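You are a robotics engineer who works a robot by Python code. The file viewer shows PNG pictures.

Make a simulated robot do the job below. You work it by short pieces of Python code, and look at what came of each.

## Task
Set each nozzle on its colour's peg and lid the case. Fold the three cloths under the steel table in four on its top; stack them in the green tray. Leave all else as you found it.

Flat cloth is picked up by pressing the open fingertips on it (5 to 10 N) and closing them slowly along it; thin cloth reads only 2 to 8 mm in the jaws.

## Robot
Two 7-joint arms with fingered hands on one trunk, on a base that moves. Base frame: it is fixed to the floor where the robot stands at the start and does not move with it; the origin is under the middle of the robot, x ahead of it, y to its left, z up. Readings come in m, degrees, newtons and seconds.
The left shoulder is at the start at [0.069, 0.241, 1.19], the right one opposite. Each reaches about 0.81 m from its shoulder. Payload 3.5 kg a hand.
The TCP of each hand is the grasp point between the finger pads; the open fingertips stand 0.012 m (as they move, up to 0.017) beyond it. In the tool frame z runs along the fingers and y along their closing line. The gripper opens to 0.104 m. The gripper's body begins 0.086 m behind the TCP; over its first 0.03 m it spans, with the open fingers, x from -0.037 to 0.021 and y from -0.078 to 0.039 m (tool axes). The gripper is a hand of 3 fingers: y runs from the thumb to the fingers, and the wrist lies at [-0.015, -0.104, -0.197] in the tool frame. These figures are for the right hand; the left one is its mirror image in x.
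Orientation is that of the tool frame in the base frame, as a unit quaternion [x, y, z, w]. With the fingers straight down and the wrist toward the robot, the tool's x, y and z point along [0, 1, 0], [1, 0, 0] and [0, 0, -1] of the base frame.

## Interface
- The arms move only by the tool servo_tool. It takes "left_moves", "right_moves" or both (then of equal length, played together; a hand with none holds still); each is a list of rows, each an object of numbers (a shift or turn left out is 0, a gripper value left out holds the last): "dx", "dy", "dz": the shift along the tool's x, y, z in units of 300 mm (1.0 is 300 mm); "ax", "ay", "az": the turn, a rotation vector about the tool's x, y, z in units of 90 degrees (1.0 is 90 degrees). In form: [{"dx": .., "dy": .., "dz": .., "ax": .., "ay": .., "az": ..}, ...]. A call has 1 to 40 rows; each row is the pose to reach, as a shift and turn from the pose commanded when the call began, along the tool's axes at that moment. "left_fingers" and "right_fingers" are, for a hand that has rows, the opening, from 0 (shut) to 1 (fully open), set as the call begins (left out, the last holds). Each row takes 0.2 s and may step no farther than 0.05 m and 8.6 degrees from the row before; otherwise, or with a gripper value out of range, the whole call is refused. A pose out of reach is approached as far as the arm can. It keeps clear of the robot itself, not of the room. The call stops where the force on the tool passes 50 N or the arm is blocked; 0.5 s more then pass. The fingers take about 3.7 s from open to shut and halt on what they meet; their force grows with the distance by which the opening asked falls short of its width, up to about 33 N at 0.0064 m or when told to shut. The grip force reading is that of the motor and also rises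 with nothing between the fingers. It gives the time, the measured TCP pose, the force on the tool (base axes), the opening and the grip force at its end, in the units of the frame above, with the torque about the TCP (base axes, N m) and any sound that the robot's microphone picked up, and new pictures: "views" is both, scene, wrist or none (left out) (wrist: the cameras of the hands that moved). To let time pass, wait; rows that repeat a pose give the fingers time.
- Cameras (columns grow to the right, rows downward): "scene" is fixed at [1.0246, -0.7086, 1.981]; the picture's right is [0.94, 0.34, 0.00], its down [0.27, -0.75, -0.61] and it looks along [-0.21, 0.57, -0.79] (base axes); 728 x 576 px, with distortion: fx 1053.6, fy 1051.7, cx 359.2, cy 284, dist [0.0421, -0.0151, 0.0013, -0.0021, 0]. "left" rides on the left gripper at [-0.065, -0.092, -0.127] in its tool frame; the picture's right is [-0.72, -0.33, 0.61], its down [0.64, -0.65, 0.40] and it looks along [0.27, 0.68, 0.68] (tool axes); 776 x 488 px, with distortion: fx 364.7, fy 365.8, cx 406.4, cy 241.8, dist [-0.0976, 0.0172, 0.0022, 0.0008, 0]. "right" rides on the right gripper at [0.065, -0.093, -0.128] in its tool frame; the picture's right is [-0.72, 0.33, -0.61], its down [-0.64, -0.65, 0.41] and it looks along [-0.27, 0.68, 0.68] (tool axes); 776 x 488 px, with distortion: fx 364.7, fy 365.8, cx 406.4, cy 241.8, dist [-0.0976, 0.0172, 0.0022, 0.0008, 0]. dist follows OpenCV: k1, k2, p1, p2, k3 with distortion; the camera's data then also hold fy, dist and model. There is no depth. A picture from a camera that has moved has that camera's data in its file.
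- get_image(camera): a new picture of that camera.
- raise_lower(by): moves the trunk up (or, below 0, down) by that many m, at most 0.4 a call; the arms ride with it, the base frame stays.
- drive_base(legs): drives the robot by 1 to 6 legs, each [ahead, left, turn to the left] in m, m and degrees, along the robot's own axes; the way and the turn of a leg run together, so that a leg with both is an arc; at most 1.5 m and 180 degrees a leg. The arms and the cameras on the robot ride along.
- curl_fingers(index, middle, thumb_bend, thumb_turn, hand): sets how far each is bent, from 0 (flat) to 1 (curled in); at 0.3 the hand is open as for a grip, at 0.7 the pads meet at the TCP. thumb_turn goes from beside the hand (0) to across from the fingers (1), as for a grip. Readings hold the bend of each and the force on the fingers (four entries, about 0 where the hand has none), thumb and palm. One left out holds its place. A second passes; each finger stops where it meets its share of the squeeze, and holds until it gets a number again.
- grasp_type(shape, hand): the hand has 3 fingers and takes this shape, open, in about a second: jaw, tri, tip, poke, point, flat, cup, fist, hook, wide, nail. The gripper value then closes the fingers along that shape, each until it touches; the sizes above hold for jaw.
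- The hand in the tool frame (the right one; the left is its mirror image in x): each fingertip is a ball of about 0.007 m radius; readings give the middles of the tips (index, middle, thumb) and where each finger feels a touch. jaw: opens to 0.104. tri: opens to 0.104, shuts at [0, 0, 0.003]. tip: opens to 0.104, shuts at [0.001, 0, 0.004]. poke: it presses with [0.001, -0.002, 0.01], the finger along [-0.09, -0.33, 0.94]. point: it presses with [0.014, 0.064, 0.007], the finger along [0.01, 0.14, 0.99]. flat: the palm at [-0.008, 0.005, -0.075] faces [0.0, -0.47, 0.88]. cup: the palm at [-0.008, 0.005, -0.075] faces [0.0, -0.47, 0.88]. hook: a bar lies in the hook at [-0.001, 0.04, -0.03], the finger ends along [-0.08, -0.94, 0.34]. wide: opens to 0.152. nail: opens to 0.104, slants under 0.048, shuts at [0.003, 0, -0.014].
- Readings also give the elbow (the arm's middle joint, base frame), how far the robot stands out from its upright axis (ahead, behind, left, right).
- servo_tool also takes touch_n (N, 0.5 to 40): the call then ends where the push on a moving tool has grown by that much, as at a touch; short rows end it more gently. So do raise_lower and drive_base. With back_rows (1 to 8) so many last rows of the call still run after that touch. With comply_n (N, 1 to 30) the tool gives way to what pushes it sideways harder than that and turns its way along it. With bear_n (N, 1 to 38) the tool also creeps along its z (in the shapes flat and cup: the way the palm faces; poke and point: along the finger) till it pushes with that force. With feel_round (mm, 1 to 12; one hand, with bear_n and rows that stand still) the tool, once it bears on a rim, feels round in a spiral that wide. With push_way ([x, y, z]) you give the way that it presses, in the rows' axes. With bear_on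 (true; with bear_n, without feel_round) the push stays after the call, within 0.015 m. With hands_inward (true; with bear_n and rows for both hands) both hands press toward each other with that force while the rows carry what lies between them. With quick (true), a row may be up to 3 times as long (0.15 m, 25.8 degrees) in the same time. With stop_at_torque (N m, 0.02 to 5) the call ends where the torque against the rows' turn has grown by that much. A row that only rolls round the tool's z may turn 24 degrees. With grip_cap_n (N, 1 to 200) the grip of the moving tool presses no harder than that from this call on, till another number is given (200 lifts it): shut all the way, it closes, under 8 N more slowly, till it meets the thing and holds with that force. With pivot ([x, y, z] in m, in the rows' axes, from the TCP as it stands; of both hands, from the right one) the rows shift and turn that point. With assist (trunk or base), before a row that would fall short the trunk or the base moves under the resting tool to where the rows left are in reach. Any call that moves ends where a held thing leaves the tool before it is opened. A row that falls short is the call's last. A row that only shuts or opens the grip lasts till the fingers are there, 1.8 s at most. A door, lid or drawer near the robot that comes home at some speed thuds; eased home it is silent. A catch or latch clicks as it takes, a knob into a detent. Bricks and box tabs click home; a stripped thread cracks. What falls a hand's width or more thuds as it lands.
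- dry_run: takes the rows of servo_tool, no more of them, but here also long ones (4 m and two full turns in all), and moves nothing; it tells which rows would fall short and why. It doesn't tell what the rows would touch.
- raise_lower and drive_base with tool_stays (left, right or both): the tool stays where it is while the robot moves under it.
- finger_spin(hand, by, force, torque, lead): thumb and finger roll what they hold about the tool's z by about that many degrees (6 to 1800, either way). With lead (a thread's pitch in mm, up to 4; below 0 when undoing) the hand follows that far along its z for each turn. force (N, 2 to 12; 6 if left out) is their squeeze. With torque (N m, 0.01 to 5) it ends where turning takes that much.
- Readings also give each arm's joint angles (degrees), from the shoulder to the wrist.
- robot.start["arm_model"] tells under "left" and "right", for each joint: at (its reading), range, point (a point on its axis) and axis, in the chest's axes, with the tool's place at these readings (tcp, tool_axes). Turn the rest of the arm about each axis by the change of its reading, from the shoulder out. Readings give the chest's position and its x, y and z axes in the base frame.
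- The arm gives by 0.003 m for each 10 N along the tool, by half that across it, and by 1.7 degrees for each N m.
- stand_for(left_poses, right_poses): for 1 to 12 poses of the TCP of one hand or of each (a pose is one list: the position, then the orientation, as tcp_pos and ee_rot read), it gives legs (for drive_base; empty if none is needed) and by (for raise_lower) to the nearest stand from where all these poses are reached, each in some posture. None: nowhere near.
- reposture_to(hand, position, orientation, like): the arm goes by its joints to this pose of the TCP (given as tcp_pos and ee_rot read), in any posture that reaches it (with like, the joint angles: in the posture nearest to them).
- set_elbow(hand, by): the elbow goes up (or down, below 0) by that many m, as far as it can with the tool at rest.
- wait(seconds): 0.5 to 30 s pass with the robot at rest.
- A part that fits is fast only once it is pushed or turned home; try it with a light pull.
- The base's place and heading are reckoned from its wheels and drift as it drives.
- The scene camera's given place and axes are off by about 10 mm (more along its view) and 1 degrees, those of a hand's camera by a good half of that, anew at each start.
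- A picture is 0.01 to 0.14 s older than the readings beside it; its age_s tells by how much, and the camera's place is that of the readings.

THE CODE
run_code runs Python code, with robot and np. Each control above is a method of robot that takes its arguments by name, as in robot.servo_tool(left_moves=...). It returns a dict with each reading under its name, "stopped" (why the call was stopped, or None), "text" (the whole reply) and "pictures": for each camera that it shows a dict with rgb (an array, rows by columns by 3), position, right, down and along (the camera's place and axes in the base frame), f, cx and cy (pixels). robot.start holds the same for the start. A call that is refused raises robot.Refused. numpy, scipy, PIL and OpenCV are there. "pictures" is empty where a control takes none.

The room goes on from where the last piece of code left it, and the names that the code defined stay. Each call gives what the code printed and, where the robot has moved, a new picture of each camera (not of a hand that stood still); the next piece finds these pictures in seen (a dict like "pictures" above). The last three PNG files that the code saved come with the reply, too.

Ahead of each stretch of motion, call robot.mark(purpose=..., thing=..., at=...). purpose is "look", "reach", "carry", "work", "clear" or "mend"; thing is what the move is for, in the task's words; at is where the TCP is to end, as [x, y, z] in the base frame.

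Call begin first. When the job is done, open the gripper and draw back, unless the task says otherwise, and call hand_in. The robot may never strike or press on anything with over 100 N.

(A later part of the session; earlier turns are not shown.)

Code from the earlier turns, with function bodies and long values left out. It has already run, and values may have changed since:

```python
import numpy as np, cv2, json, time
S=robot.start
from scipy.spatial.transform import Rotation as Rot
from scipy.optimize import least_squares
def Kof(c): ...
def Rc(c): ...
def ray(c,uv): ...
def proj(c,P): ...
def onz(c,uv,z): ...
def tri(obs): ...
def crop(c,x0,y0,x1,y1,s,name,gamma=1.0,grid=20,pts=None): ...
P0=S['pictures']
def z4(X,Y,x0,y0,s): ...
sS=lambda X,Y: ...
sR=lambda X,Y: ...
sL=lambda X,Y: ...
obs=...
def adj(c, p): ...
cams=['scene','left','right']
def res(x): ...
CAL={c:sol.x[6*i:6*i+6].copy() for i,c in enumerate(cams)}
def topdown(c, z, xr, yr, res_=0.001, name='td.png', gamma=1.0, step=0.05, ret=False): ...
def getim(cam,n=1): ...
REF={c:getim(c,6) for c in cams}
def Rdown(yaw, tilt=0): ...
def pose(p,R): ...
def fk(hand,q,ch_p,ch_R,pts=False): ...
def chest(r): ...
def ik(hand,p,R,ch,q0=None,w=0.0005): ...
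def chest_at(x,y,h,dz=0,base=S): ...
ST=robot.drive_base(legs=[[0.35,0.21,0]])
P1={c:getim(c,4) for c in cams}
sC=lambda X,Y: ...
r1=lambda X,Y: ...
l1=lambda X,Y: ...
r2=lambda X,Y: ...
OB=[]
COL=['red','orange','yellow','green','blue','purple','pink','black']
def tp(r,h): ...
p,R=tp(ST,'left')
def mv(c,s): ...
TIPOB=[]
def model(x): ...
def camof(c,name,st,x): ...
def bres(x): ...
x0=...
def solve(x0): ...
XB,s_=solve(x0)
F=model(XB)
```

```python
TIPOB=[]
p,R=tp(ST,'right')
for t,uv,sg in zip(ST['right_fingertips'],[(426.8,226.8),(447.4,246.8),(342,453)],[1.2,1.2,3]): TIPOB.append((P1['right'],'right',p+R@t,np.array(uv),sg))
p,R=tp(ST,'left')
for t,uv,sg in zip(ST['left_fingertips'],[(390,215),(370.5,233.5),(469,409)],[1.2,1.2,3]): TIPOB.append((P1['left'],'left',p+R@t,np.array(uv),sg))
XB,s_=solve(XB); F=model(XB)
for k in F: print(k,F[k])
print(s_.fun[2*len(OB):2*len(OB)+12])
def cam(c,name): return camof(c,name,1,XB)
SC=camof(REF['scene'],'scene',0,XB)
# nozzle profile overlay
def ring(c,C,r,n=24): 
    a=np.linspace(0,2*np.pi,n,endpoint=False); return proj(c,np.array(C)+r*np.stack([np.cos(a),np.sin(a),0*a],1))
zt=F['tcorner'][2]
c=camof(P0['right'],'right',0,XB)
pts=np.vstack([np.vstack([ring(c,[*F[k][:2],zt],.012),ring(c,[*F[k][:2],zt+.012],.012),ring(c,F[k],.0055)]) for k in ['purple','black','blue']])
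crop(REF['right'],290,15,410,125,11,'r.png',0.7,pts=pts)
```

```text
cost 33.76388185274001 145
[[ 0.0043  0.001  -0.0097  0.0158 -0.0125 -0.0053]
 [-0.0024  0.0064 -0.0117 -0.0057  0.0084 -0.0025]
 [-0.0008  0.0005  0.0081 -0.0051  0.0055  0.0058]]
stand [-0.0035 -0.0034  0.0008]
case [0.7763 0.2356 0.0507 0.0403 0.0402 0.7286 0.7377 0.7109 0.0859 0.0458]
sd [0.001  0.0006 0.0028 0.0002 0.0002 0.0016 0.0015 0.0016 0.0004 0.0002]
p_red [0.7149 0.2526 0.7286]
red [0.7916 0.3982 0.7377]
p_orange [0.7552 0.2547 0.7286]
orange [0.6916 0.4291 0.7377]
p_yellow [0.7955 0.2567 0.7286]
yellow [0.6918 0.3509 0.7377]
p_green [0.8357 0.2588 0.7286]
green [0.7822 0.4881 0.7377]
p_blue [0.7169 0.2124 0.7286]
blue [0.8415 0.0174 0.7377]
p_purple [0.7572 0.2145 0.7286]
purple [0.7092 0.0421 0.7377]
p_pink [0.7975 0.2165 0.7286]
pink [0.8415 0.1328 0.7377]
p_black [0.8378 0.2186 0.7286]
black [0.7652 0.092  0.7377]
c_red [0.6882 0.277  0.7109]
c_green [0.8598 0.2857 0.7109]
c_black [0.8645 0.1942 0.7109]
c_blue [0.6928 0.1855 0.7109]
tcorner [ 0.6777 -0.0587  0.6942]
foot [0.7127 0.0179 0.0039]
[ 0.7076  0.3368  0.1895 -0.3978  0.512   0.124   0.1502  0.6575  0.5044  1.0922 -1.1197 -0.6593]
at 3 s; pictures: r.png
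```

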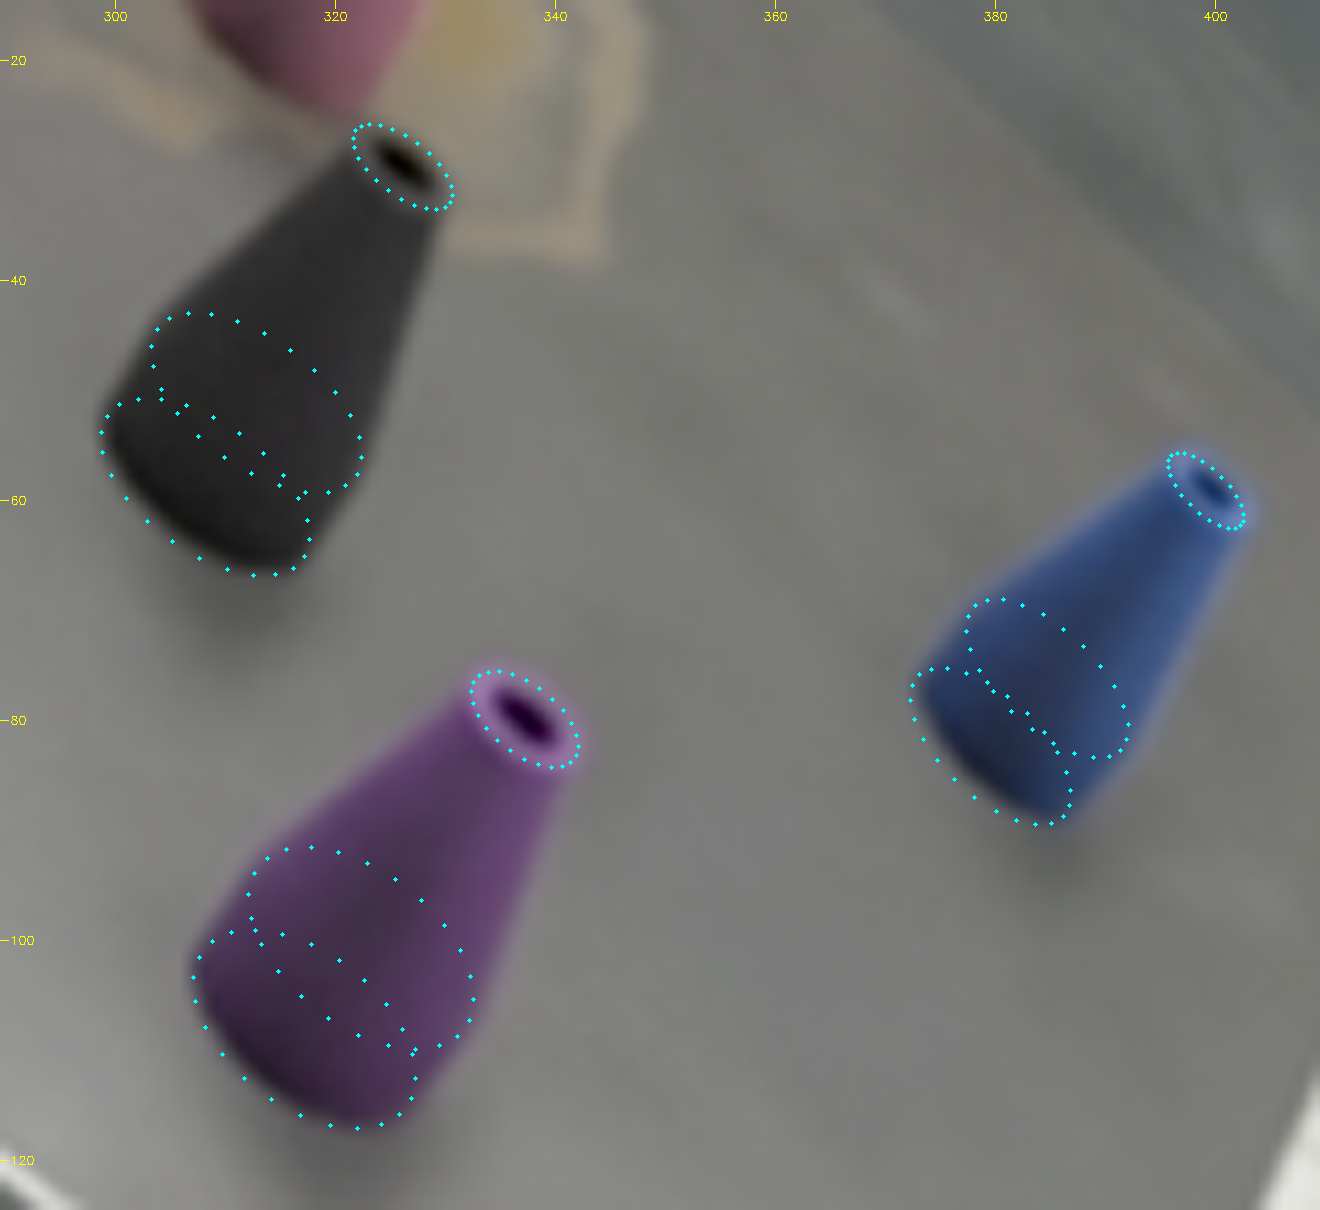

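```python
from scipy.spatial.transform import Slerp
LAST=ST; CMD={h:tp(ST,h) for h in('left','right')}
def upd(r,tg=None):
    global LAST
    LAST=r
    for h in('left','right'):
        p,R=tp(r,h); c=(tg or {}).get(h,CMD[h])
        ok=np.linalg.norm(c[0]-p)<0.004 and Rot.from_matrix(c[1]@R.T).magnitude()<0.03 and not(r.get('stopped') and h in (tg or {}))
        CMD[h]=c if ok else (p,R)
def dense(start,wps,rad=0.03):
    P=[np.array(start[0],float)];Q=[start[1]]
    for w in wps:
        if isinstance(w,tuple) and len(w)==2: P.append(np.array(w[0],float));Q.append(w[1])
        else: P.append(np.array(w,float));Q.append(Q[-1])
    n=len(P)-1; sl=Slerp(np.arange(n+1),Rot.from_matrix(np.array(Q)))
    def lin(u):
        i=min(int(u),n-1); return P[i]+(P[i+1]-P[i])*(u-i)
    Ls=[np.linalg.norm(P[i+1]-P[i]) for i in range(n)]
    U=np.linspace(0,n,n*100+1); out=np.array([lin(u) for u in U])
    for i in range(1,n):
        if min(Ls[i-1],Ls[i])<1e-5 or rad<=0: continue
        a=min(.5,rad/Ls[i-1]);b=min(.5,rad/Ls[i]); A,B=lin(i-a),lin(i+b)
        for j,u in enumerate(U):
            if i-a<u<i+b:
                t=(u-i+a)/a/2 if u<i else .5+(u-i)/b/2
                out[j]=(1-t)**2*A+2*t*(1-t)*P[i]+t*t*B
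    return out,sl(U)
def plan(paths,step=0.035,astep=6.5,n=None,rad=0.03,ease=True):
    D={};N=1
    for h,w in paths.items():
        P,Q=dense(CMD[h],w,rad)
        ds=np.maximum(np.linalg.norm(np.diff(P,axis=0),axis=1)/step,np.degrees((Q[1:]*Q[:-1].inv()).magnitude())/astep)+1e-9
        s=np.r_[0,np.cumsum(ds)];D[h]=(P,Q,s);N=max(N,int(np.ceil(s[-1]+(1.5 if ease else 0)-1e-6)))
    N=max(N,n or 1)
    v=np.ones(N)
    if ease and N>=4: v[0]=.5;v[-1]=.35;v[-2]=.7
    elif ease and N>1: v[-1]=.5
    t=np.cumsum(v)/v.sum(); out={}
    for h,(P,Q,s) in D.items():
        idx=np.interp(t*s[-1],s,np.arange(len(s))); sl=Slerp(np.arange(len(s)),Q)
        out[h]=[(np.array([np.interp(i,np.arange(len(s)),P[:,k]) for k in range(3)]),sl(min(i,len(s)-1)).as_matrix()) for i in idx]
    return out
def torows(h,poses):
    p0,R0=CMD[h];rows=[]
    for p,R in poses:
        d=R0.T@(p-p0)/0.3;a=Rot.from_matrix(R0.T@R).as_rotvec()/(np.pi/2)
        rows.append(dict(zip(['dx','dy','dz','ax','ay','az'],map(float,np.r_[d,a]))))
    return rows
def brief(r,hs=('left','right')):
    print('t',r['t'],'stopped:',r['stopped'])
    for h in hs:
        print(' ',h,'tcp',r[h+'_tcp_pos'],'F',r[h+'_contact_force'],'gap',r[h+'_finger_gap'],'grip',r[h+'_grasp_force'],'ff',r[h+'_finger forces'],'q',np.round(r[h+'_joint angles']))
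    known=tuple(S.keys())
    ex=[l for l in r['text'].split('\n') if l.split(':')[0] not in known]
    if ex: print('  ',ex)
def go(left=None,right=None,lf=None,rf=None,step=0.035,astep=6.5,n=None,rad=0.03,hold=0,ease=True,dry=False,quiet=False,**kw):
    paths={h:w for h,w in(('left',left),('right',right)) if w is not None}
    for h,f in(('left',lf),('right',rf)):
        if f is not None and h not in paths: paths[h]=[]
    for h in paths:
        if len(paths[h])==0: paths[h]=[CMD[h][0]]
    pl=plan(paths,step,astep,n,rad,ease); args={}
    for h in pl:
        pl[h]+=[pl[h][-1]]*hold; args[h+'_moves']=torows(h,pl[h])
    if dry:
        r=robot.dry_run(**args); print('dry',len(pl[h]),r['text']); return r
    if lf is not None: args['left_fingers']=lf
    if rf is not None: args['right_fingers']=rf
    r=robot.servo_tool(**args,**kw); upd(r,{h:pl[h][-1] for h in pl})
    if not quiet: brief(r,tuple(pl))
    return r
def mark(purpose,thing,at): robot.mark(purpose=purpose,thing=thing,at=[float(x) for x in at])
RH={'left':Rdown(-37),'right':Rdown(43)}
OFF={'left':np.array([.0022,0,0]),'right':np.array([-.0025,0,0])}  # where a round thing centres in the tool frame
def over(h,P,z): 
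    q=np.array([P[0],P[1],0])-RH[h]@OFF[h]; q[2]=z; return (q,RH[h])
a=over('left',F['red'],0.768);b=over('right',F['blue'],0.768)
go([a],[b],dry=True)
mark('reach','red and blue nozzles',a[0])
r=go([a],[b],lf=.48,rf=.48,n=9)
print(r['left_fingertips'],r['right_fingertips'])
```

```text
dry 9 every row is in reach
left fingertips at the last pose, as now bent (base frame): [[0.833, 0.356, 0.765], [0.844, 0.369, 0.764], [0.743, 0.432, 0.766]]
right fingertips at the last pose, as now bent (base frame): [[0.878, 0.063, 0.765], [0.89, 0.051, 0.764], [0.796, -0.021, 0.766]]
t 5.6 stopped: None
  left tcp [0.7905, 0.396, 0.7683] F [0.1, -0.1, 0.5] gap 0.0494 grip 0.2 ff [0.0, 0.0, 0.0, 0.0, 0.1, 0.0] q [ 13.  32. -23. 112.  37. -65.  -7.]
  right tcp [0.8388, 0.0194, 0.7676] F [0.1, -0.1, 0.0] gap 0.049 grip 0.0 ff [0.0, 0.1, 0.1, 0.0, 0.0, 0.0] q [ 29.  38. -36. 100.  48. -57.  -9.]
   ["left joints allow a turn about the tool's z of: [190.0, -80.0]", "right joints allow a turn about the tool's z of: [150.0, -160.0]"]
[[-0.0057, 0.0315, 0.0034], [0.0104, 0.0324, 0.0039], [0.0001, -0.0337, 0.0026]] [[0.0059, 0.0326, 0.0048], [-0.0106, 0.0325, 0.0033], [-0.0008, -0.0324, 0.0024]]
at 6 s; pictures: scene, right, left
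```

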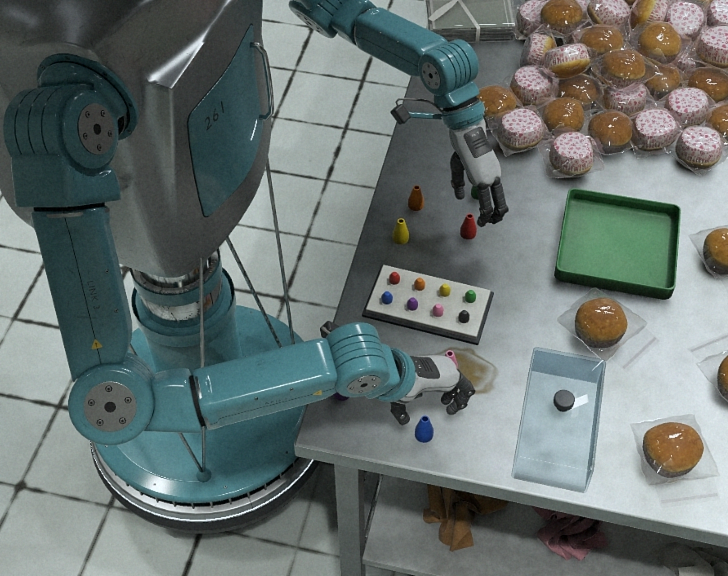

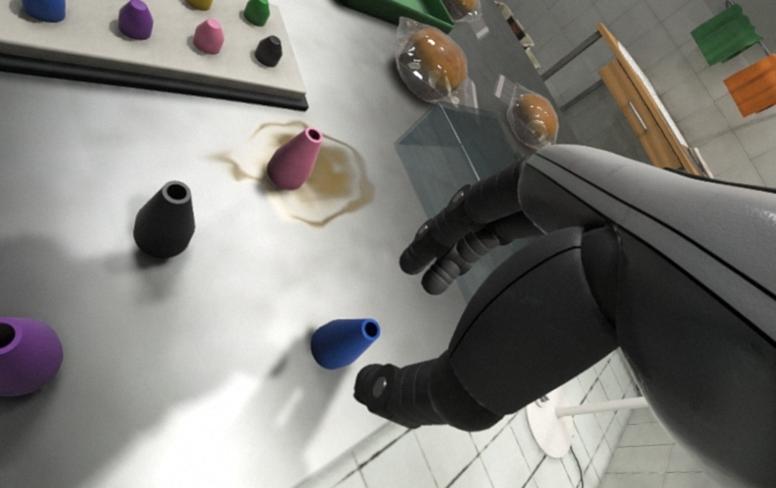

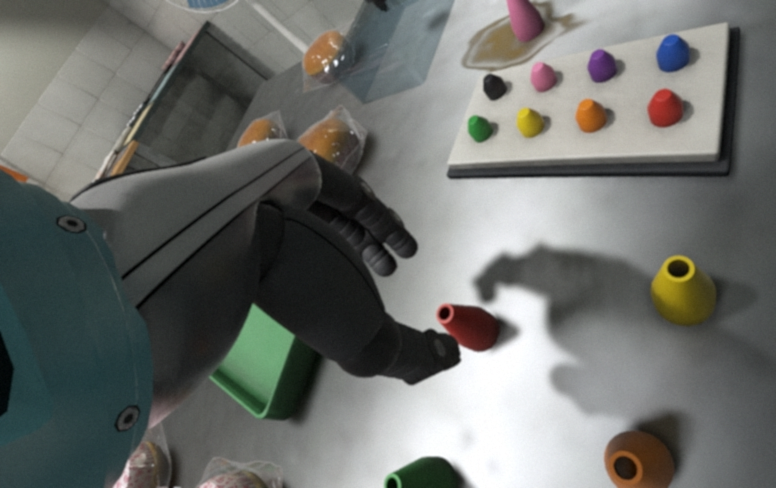

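```python
P2={c:getim(c,3) for c in ('left','right')}
for h,box in(('left',(380,0,776,488)),('right',(0,0,460,400))):
    c=cam(P2[h],h); pts=proj(c,[F[k] for k in F if k not in('foot','tcorner')])
    crop(P2[h],*box,3,h+'.png',0.8,pts=pts)
print(LAST['chest position'],LAST['robot x, y, heading'])
```

```text
[0.3998, 0.2083, 1.1931] [0.3515, 0.2071, 0.2]
at 6 s; pictures: left.png, right.png
```

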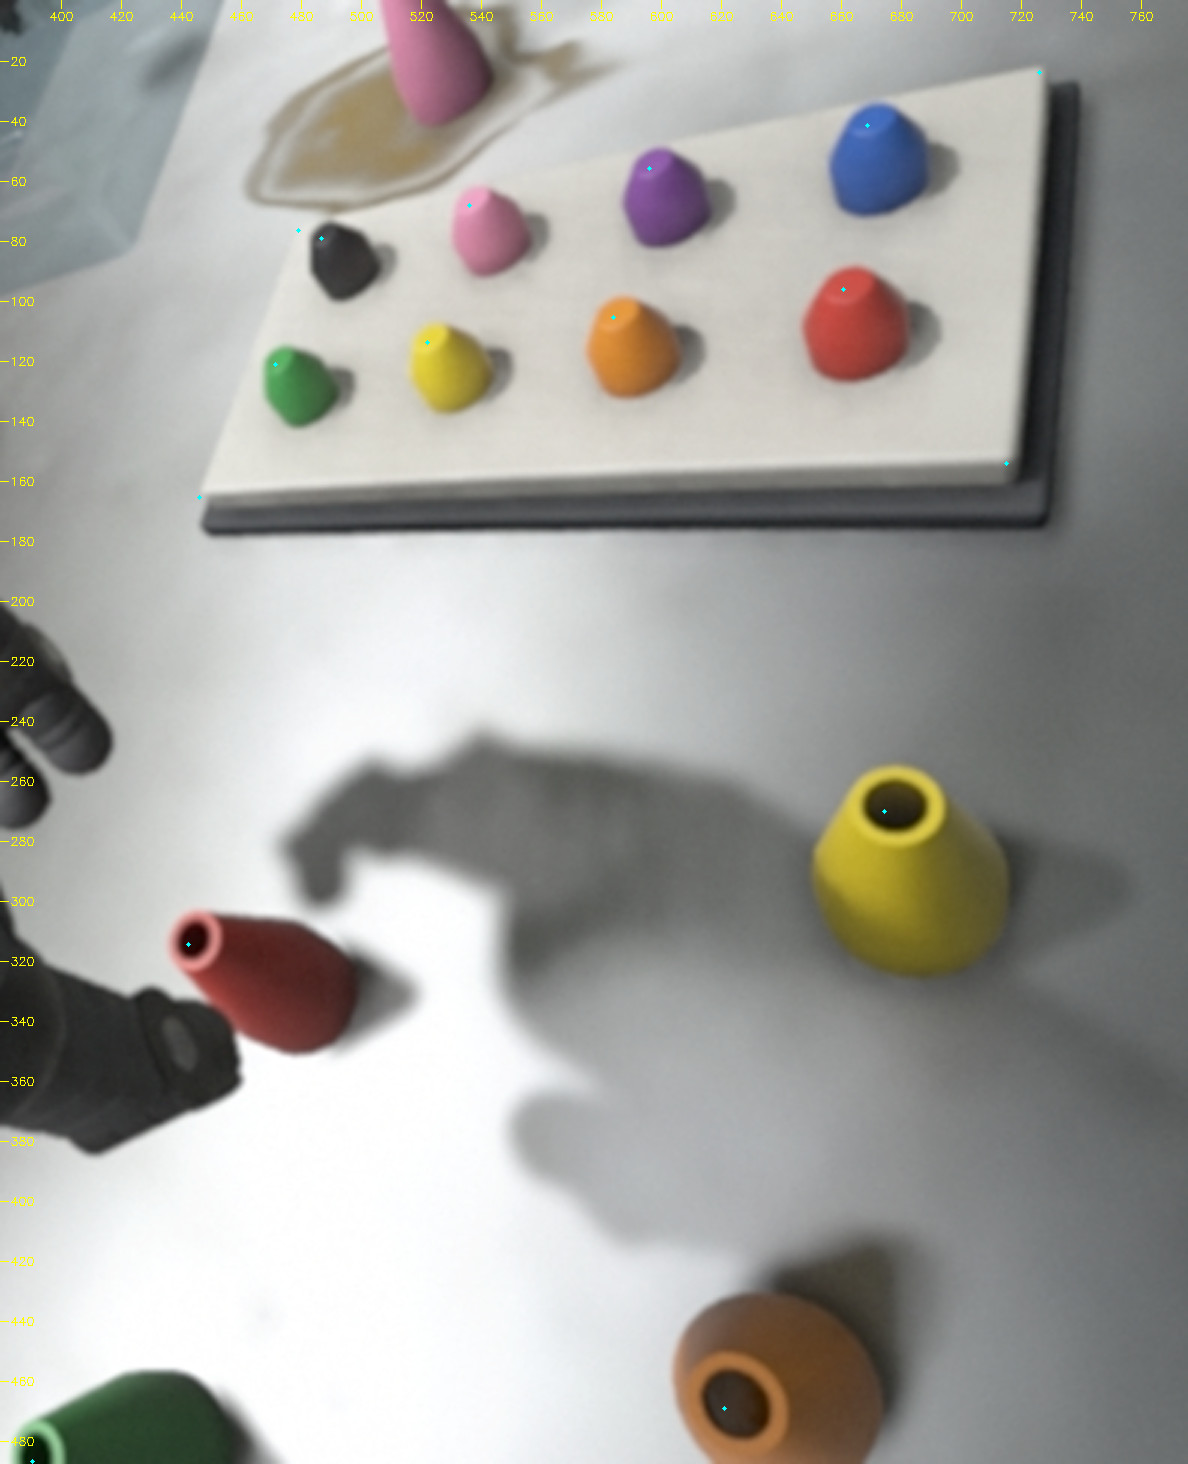

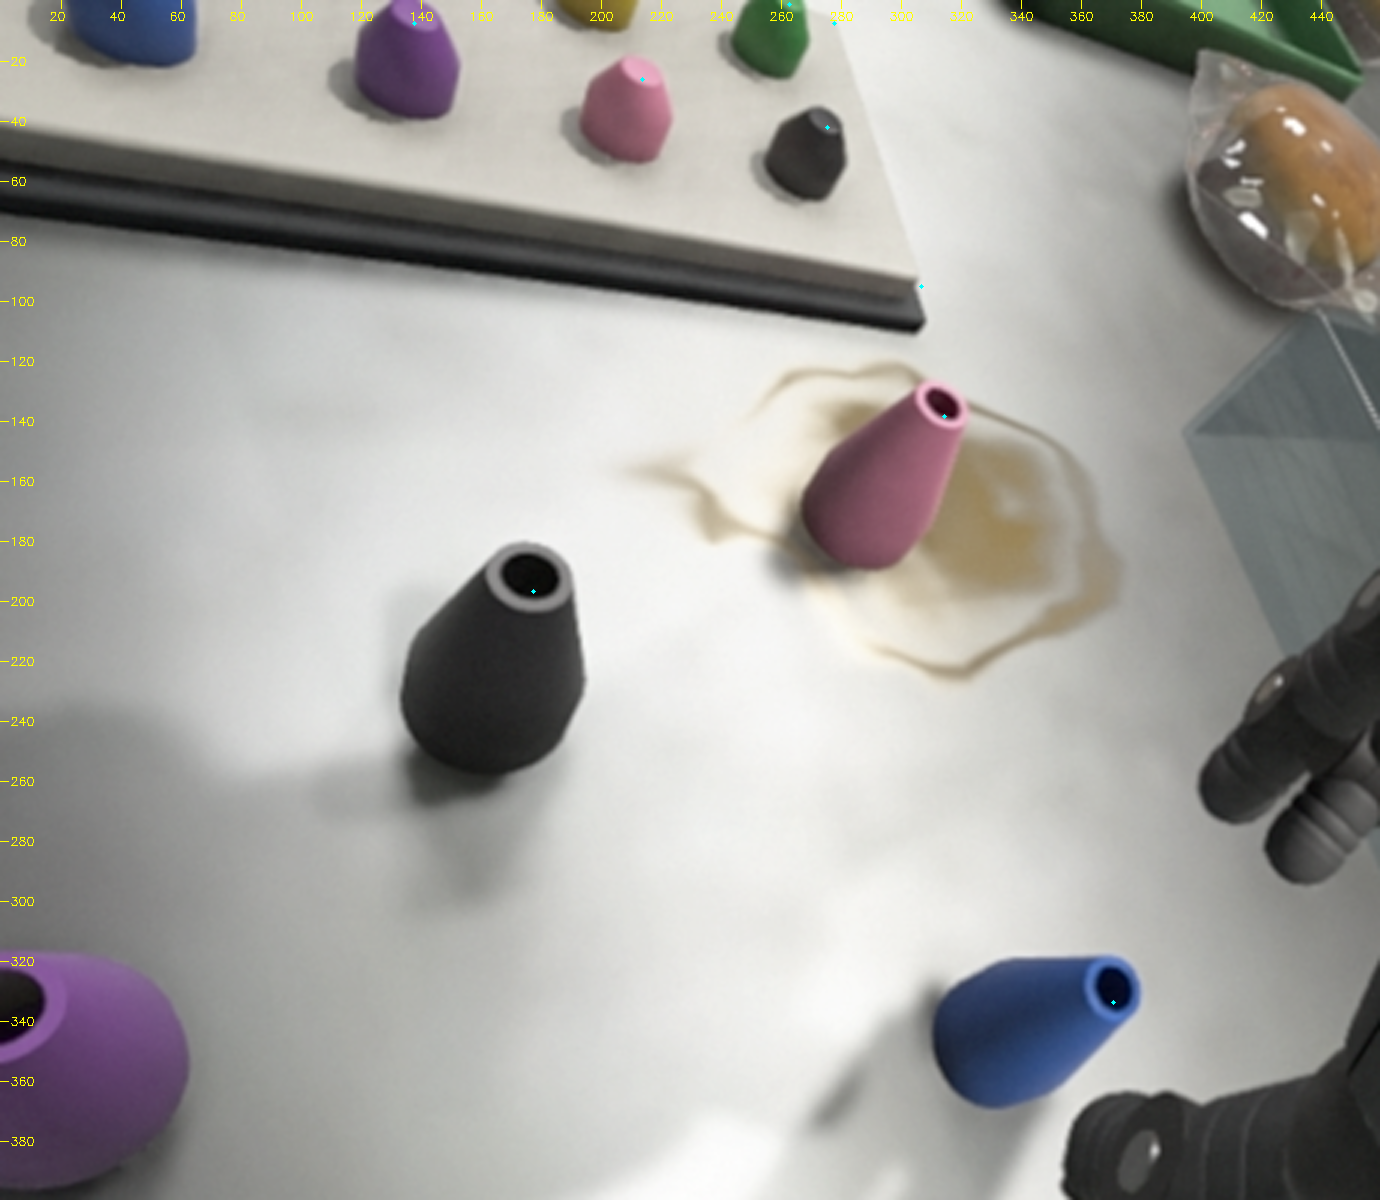

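```python
l2=lambda X,Y:z4(X,Y,380,0,3); r3=lambda X,Y:z4(X,Y,0,0,3)
for k,XY in {'p_blue':(875,118),'p_purple':(655,162),'p_pink':(475,199),'p_black':(326,233),'p_red':(851,282),'p_orange':(619,311),'p_yellow':(432,336),'p_green':(280,359),'red':(194,940),'yellow':(895,805),'orange':(736,1404),'c_blue':(1044,68),'c_red':(1012,459),'c_green':(203,494)}.items(): OB.append((P2['left'],'left',1,k,l2(*XY),0.7))
for k,XY in {'p_purple':(414,12),'p_pink':(640,70),'p_black':(823,119),'pink':(941,404),'black':(530,576),'blue':(1113,989),'c_black':(917,279)}.items(): OB.append((P2['right'],'right',1,k,r3(*XY),0.7))
p,R=tp(LAST,'right')
for t,uv in zip(LAST['right_fingertips'],[r3(1236,787),r3(1303,846)]): TIPOB.append((P2['right'],'right',p+R@t,np.array(uv),1.5))
p,R=tp(LAST,'left')
for t,uv in zip(LAST['left_fingertips'],[l2(78,740),l2(16,796)]): TIPOB.append((P2['left'],'left',p+R@t,np.array(uv),1.5))
XB,s_=solve(XB); F=model(XB)
for k in F: print(k,F[k])
print(s_.fun[2*len(OB):2*len(OB)+20])
for o,rr in zip(OB,s_.fun[:2*len(OB)].reshape(-1,2)):
    if np.abs(rr).max()>2: print(o[1:4],rr)
```

```text
cost 53.86640232526526 195
[[ 0.0027  0.0007 -0.0046  0.0172 -0.0138 -0.0045]
 [-0.004   0.007  -0.0132 -0.0051  0.0115 -0.0022]
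 [-0.0011 -0.      0.0051 -0.0073  0.0062  0.0049]]
stand [-0.0016 -0.002   0.0003]
case [0.7741 0.2364 0.0493 0.0402 0.0401 0.7312 0.7403 0.7134 0.0855 0.0456]
sd [0.0003 0.0003 0.0016 0.0001 0.0001 0.0004 0.0005 0.0005 0.0002 0.0001]
p_red [0.7129 0.2534 0.7312]
red [0.7894 0.3985 0.7403]
p_orange [0.753  0.2554 0.7312]
orange [0.69   0.4293 0.7403]
p_yellow [0.7932 0.2574 0.7312]
yellow [0.6899 0.3514 0.7403]
p_green [0.8333 0.2594 0.7312]
green [0.7801 0.4882 0.7403]
p_blue [0.7149 0.2134 0.7312]
blue [0.8394 0.0188 0.7403]
p_purple [0.755  0.2153 0.7312]
purple [0.7073 0.0437 0.7403]
p_pink [0.7951 0.2173 0.7312]
pink [0.8389 0.134  0.7403]
p_black [0.8353 0.2193 0.7312]
black [0.7629 0.0934 0.7403]
c_red [0.6864 0.2777 0.7134]
c_green [0.8573 0.2862 0.7134]
c_black [0.8618 0.195  0.7134]
c_blue [0.6909 0.1865 0.7134]
tcorner [ 0.6758 -0.0566  0.6971]
foot [0.7118 0.0179 0.0042]
[ 0.7203  0.6047 -0.058  -0.3694  1.1577 -1.3485  1.4101  0.1702  1.8156  0.5162 -0.3896 -1.6933 -1.4437 -2.2129  0.0755 -2.679  -0.1716 -0.6107 -0.0322
 -1.5029]
('left', 0, 'red') [-2.3398 -0.4091]
('left', 0, 'c_black') [0.0954 2.1273]
at 6 s; pictures: none, as the robot has not moved
```

```python
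ZT=0.697; ZG=ZT+0.019; ZP=0.7134+0.019
a=over('left',F['red'],ZG);b=over('right',F['blue'],ZG)
mark('reach','red and blue nozzles',a[0])
r=go([a],[b],step=0.02)
r=go(lf=0,rf=0,grip_cap_n=8)
print(r['left_fingertips'],r['right_fingertips']); print(r['text'])
```

```text
t 7.3 stopped: None
  left tcp [0.7884, 0.3965, 0.7163] F [0.3, -0.4, 0.7] gap 0.0494 grip 0.0 ff [0.0, 0.0, 0.0, 0.0, 0.1, 0.1] q [ 12.  30. -25. 103.  36. -56. -11.]
  right tcp [0.8369, 0.0206, 0.7163] F [0.1, 0.1, 0.4] gap 0.049 grip 0.1 ff [0.0, 0.0, 0.0, 0.0, 0.0, 0.0] q [ 27.  35. -38.  92.  47. -50. -14.]
   ["left joints allow a turn about the tool's z of: [180.0, -60.0]", "right joints allow a turn about the tool's z of: [110.0, -100.0]"]
t 9.8 stopped: None
  left tcp [0.7884, 0.3966, 0.7167] F [0.2, -0.2, 1.9] gap 0.0175 grip 6.5 ff [2.3, 2.8, 0.1, 0.0, 5.6, 0.1] q [ 12.  30. -25. 103.  36. -56. -11.]
  right tcp [0.837, 0.0207, 0.7164] F [-0.2, 0.2, 2.3] gap 0.0186 grip 5.3 ff [2.6, 2.3, 0.0, 0.0, 4.8, 0.1] q [ 27.  35. -38.  92.  47. -50. -14.]
   ['left_mean force: [0.25, -0.47, 1.22]', 'left_touch: [[-0.0036, 0.0104, 0.0054], [0.0077, 0.0096, 0.0053], [0.0009, -0.0134, 0.0031]]', 'right_mean force: [0.07, 0.23, 0.82]', 'right_touch: [[0.0029, 0.0112, 0.004], [-0.008, 0.01, 0.004], [0.0011, -0.0127, 0.0041]]', "left joints allow a turn about the tool's z of: [180.0, -60.0]", "right joints allow a turn about the tool's z of: [110.0, -100.0]"]
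[[-0.0057, 0.0146, 0.0045], [0.0116, 0.012, 0.0037], [-0.002, -0.02, 0.0029]] [[0.0059, 0.0157, 0.0039], [-0.0113, 0.0148, 0.0048], [0.0001, -0.0192, 0.003]]
t: 9.8
left_tcp_pos: [0.7884, 0.3966, 0.7167]
left_ee_rot: [0.895, 0.447, 0.0, 0.002]
left_contact_force: [0.2, -0.2, 1.9]
left_mean force: [0.25, -0.47, 1.22]
left_ft_torque: [0.06, 0.08, 0.01]
left_finger_gap: 0.0175
left_grasp_force: 6.5
left_shape: jaw
left_bend: [0.64, 0.65, 0.61, 1.0]
left_finger forces: [2.3, 2.8, 0.1, 0.0, 5.6, 0.1]
left_fingertips: [[-0.0057, 0.0146, 0.0045], [0.0116, 0.012, 0.0037], [-0.002, -0.02, 0.0029]]
left_touch: [[-0.0036, 0.0104, 0.0054], [0.0077, 0.0096, 0.0053], [0.0009, -0.0134, 0.0031]]
left_joint angles: [11.5, 30.0, -24.8, 103.2, 35.5, -56.2, -11.2]
left_elbow: [0.46, 0.589, 0.925]
right_tcp_pos: [0.837, 0.0207, 0.7164]
right_ee_rot: [0.401, 0.916, -0.001, 0.002]
right_contact_force: [-0.2, 0.2, 2.3]
right_mean force: [0.07, 0.23, 0.82]
right_ft_torque: [-0.06, -0.01, -0.03]
right_finger_gap: 0.0186
right_grasp_force: 5.3
right_shape: jaw
right_bend: [0.63, 0.64, 0.62, 1.0]
right_finger forces: [2.6, 2.3, 0.0, 0.0, 4.8, 0.1]
right_fingertips: [[0.0059, 0.0157, 0.0039], [-0.0113, 0.0148, 0.0048], [0.0001, -0.0192, 0.003]]
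right_touch: [[0.0029, 0.0112, 0.004], [-0.008, 0.01, 0.004], [0.0011, -0.0127, 0.0041]]
right_joint angles: [26.7, 35.3, -38.4, 91.5, 47.3, -49.9, -14.2]
right_elbow: [0.526, -0.191, 0.955]
left joints allow a turn about the tool's z of: [180.0, -60.0]
right joints allow a turn about the tool's z of: [110.0, -100.0]
trunk travel left (down, up): [-0.287, 0.467]
robot x, y, heading: [0.3515, 0.2071, 0.2]
stands out: [0.54, 0.24, 0.46, 0.48]
chest position: [0.3997, 0.2083, 1.1931]
chest axes: [[0.9904, 0.0059, -0.1378], [-0.006, 1.0, 0.0], [0.1378, 0.0009, 0.9905]]
at 10 s; pictures: scene, right, left
```

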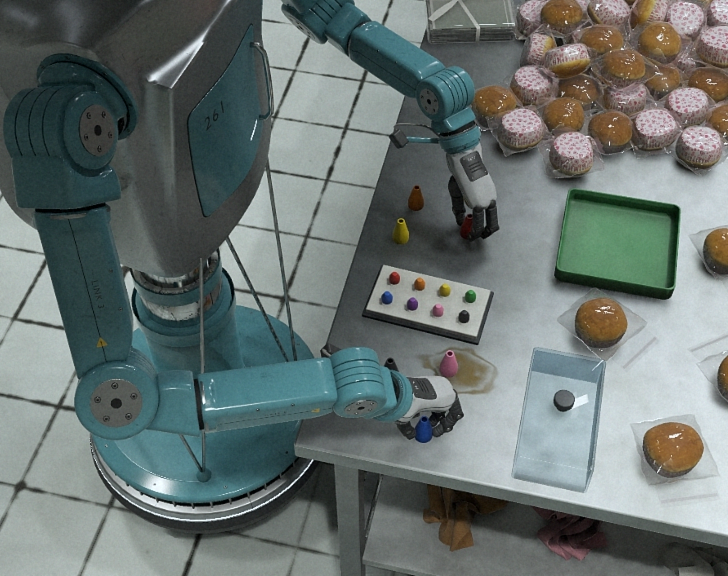

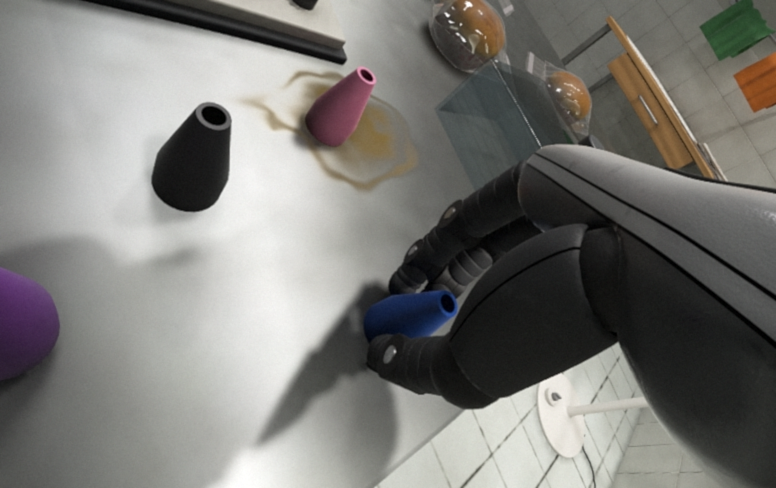

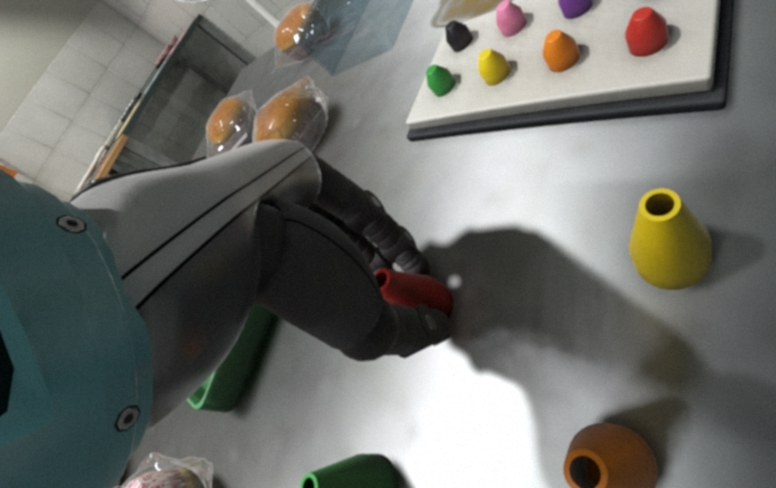

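```python
def up(h,z): p=CMD[h][0].copy();p[2]=z;return p
OFF['left']=np.array([.0015,-.002,0]);OFF['right']=np.array([-.0015,-.001,0])
a=over('left',F['p_red'],0.757)
mark('carry','red nozzle',a[0])
r=go([up('left',0.77),over('left',F['p_red'],0.772),a],[up('right',0.785),np.array([0.75,0.075,0.785])],rad=0.025)
def nozzle_overlay(h,name,top_uv=None,peg=None):
    c0=getim(h,2);c=cam(c0,h);p,R=tp(LAST,h)
    pts=[ring(c,p+R@(OFF[h]+[0,0,-.0243]),.0055,12),ring(c,p+R@(OFF[h]+[0,0,.019]),.012,24),proj(c,[F['p_'+k] for k in COL])]
    box=(330,230,560,400) if h=='left' else (260,240,490,410)
    crop(c0,*box,5,name,0.6,pts=np.vstack(pts)); return c0
cl=nozzle_overlay('left','l.png');cr=nozzle_overlay('right','r.png')
```

```text
t 12.2 stopped: None
  left tcp [0.7137, 0.2506, 0.7576] F [-0.4, -0.4, 0.1] gap 0.0182 grip 8.0 ff [3.8, 3.8, 0.1, 0.1, 6.8, 0.1] q [  7.  15. -39. 119.   8. -71.   7.]
  right tcp [0.7493, 0.0748, 0.785] F [0.2, -0.5, -0.1] gap 0.0186 grip 5.4 ff [2.8, 1.9, 0.1, 0.0, 4.3, 0.0] q [ 18.  39. -38. 121.  33. -64.   6.]
   ['left_touch: [[-0.0045, 0.0092, 0.0042], [0.0082, 0.0102, 0.0044], [0.0005, -0.0142, 0.0039]]', 'right_touch: [[0.0023, 0.0118, 0.0054], [-0.0087, 0.0099, 0.005], [0.0015, -0.0132, 0.0036]]', "left joints allow a turn about the tool's z of: [230.0, -30.0]", "right joints allow a turn about the tool's z of: [90.0, -210.0]"]
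at 12 s; pictures: scene, right, left, l.png, r.png
```

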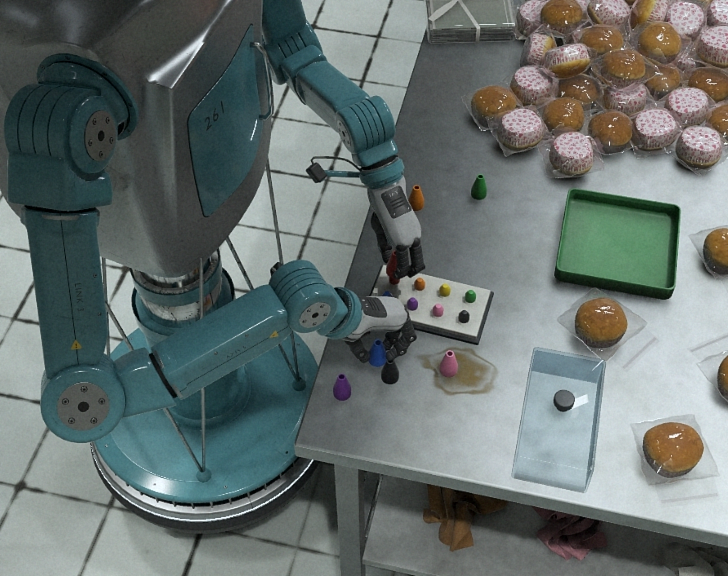

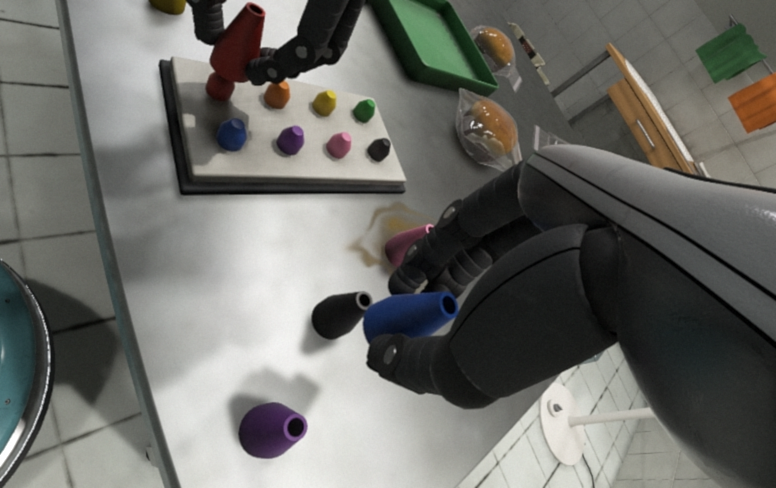

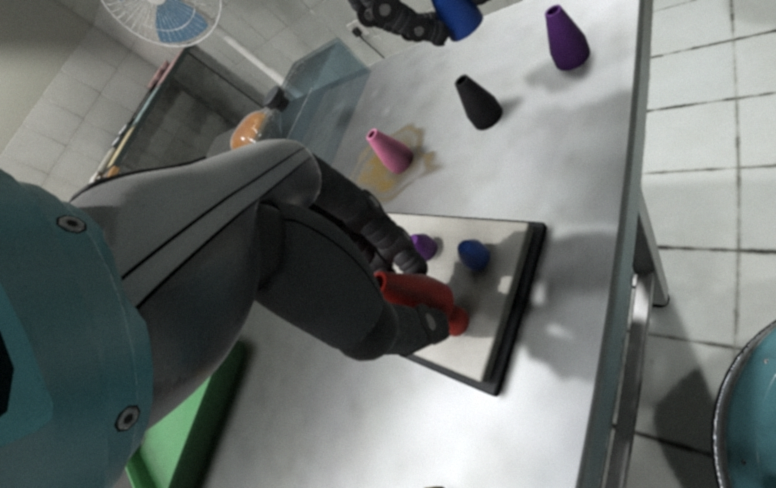

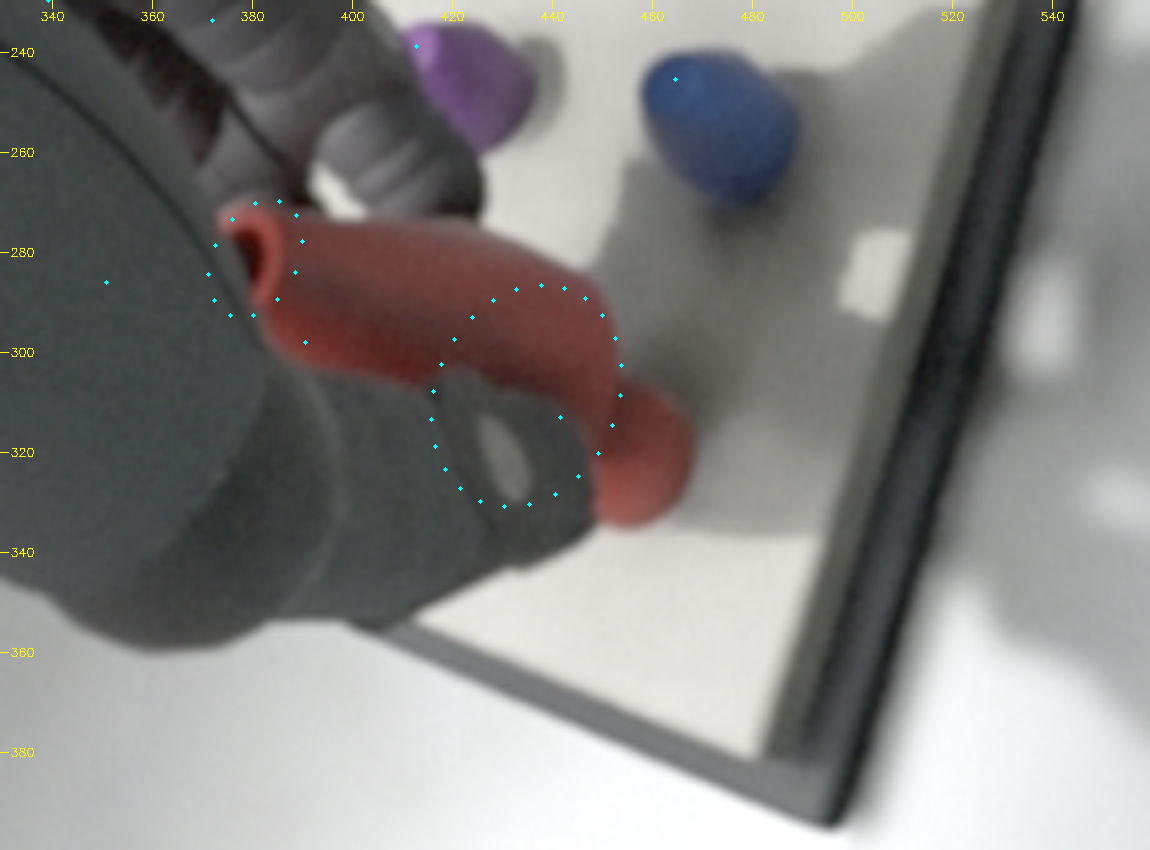

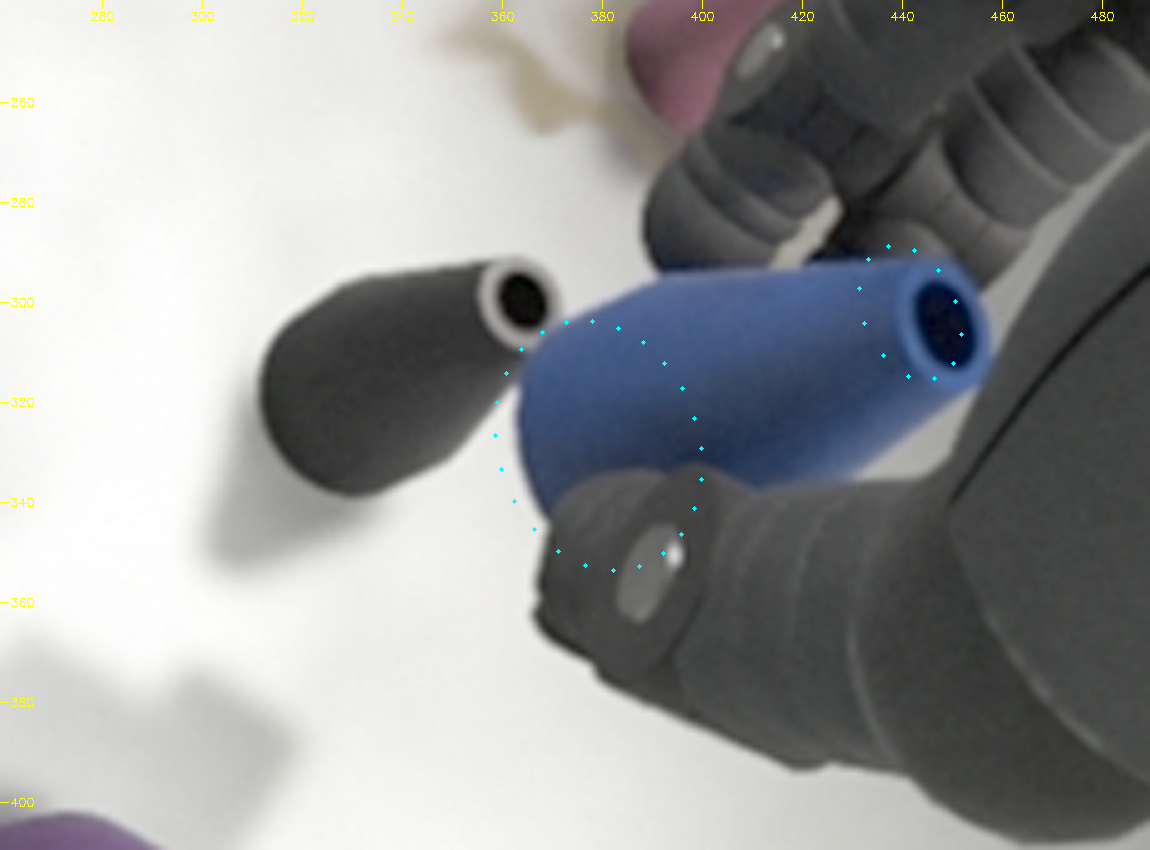

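```python
def intool(h,c0,uv,zt):
    c=cam(c0,h);p,R=tp(LAST,h);o,d=ray(c,uv);o=R.T@(o-p);d=R.T@d;return o+d*(zt-o[2])/d[2]
print(intool('right',cr,z4(942,325,260,240,5),-.0239),intool('left',cl,z4(240,262,330,230,5),-.0236))
c=cam(cr,'right');p,R=tp(LAST,'left')
pts=[ring(c,p+R@(OFF['left']+[0,0,-.0243]),.0055,12),ring(c,p+R@(OFF['left']+[0,0,.019]),.012,24),proj(c,[F['p_'+k] for k in COL]),ring(c,F['p_red']-[0,0,.0178],.008)]
crop(cr,170,0,400,200,5,'r.png',0.6,pts=np.vstack(pts))
```

```text
[-0.005   0.0004 -0.0239] [ 0.0034 -0.0006 -0.0236]
at 12 s; pictures: r.png
```

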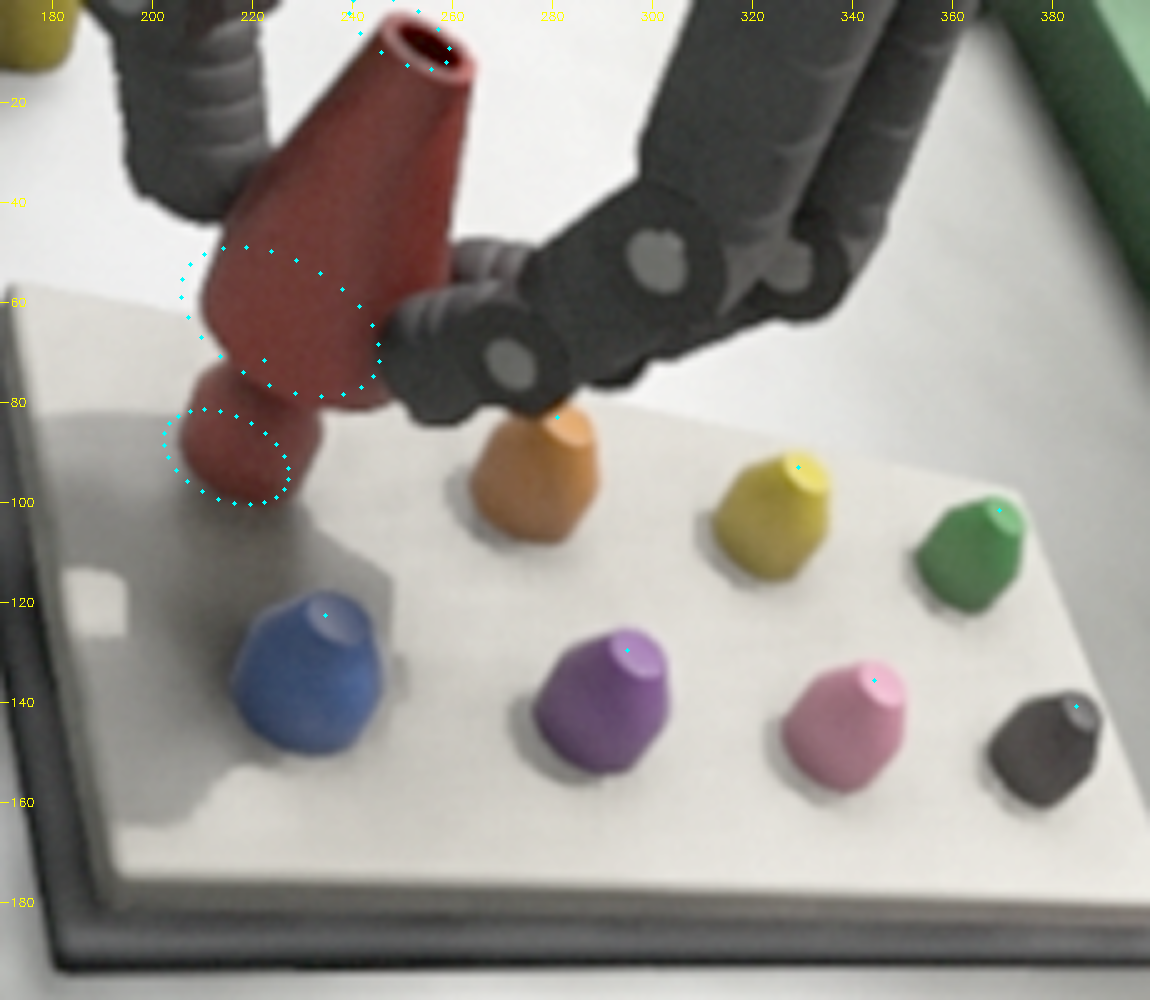

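```python
OFF['left']=np.array([.003,-.001,0]);OFF['right']=np.array([-.0035,0,0])
a=over('left',F['p_red'],0.7322)
mark('carry','red nozzle',a[0])
r=go([over('left',F['p_red'],0.751),a],step=0.008,touch_n=4,rad=0.003)
cr=getim('right',2);crop(cr,170,0,400,200,5,'r.png',0.6)
```

```text
t 13.7 stopped: None
  left tcp [0.7123, 0.2506, 0.7331] F [0.1, 0.8, 1.9] gap 0.0179 grip 7.7 ff [3.3, 5.3, 0.0, 0.0, 7.7, 0.0] q [  6.  15. -40. 115.   7. -66.   6.]
   ['left_touch: [[-0.0033, 0.0102, 0.005], [0.0064, 0.0087, 0.0047], [0.0003, -0.0142, 0.0049]]', 'right_touch: [[0.0031, 0.0109, 0.005], [-0.0087, 0.0108, 0.0048], [0.0011, -0.0131, 0.0038]]', "left joints allow a turn about the tool's z of: [220.0, -30.0]"]
at 14 s; pictures: scene, left, r.png
```

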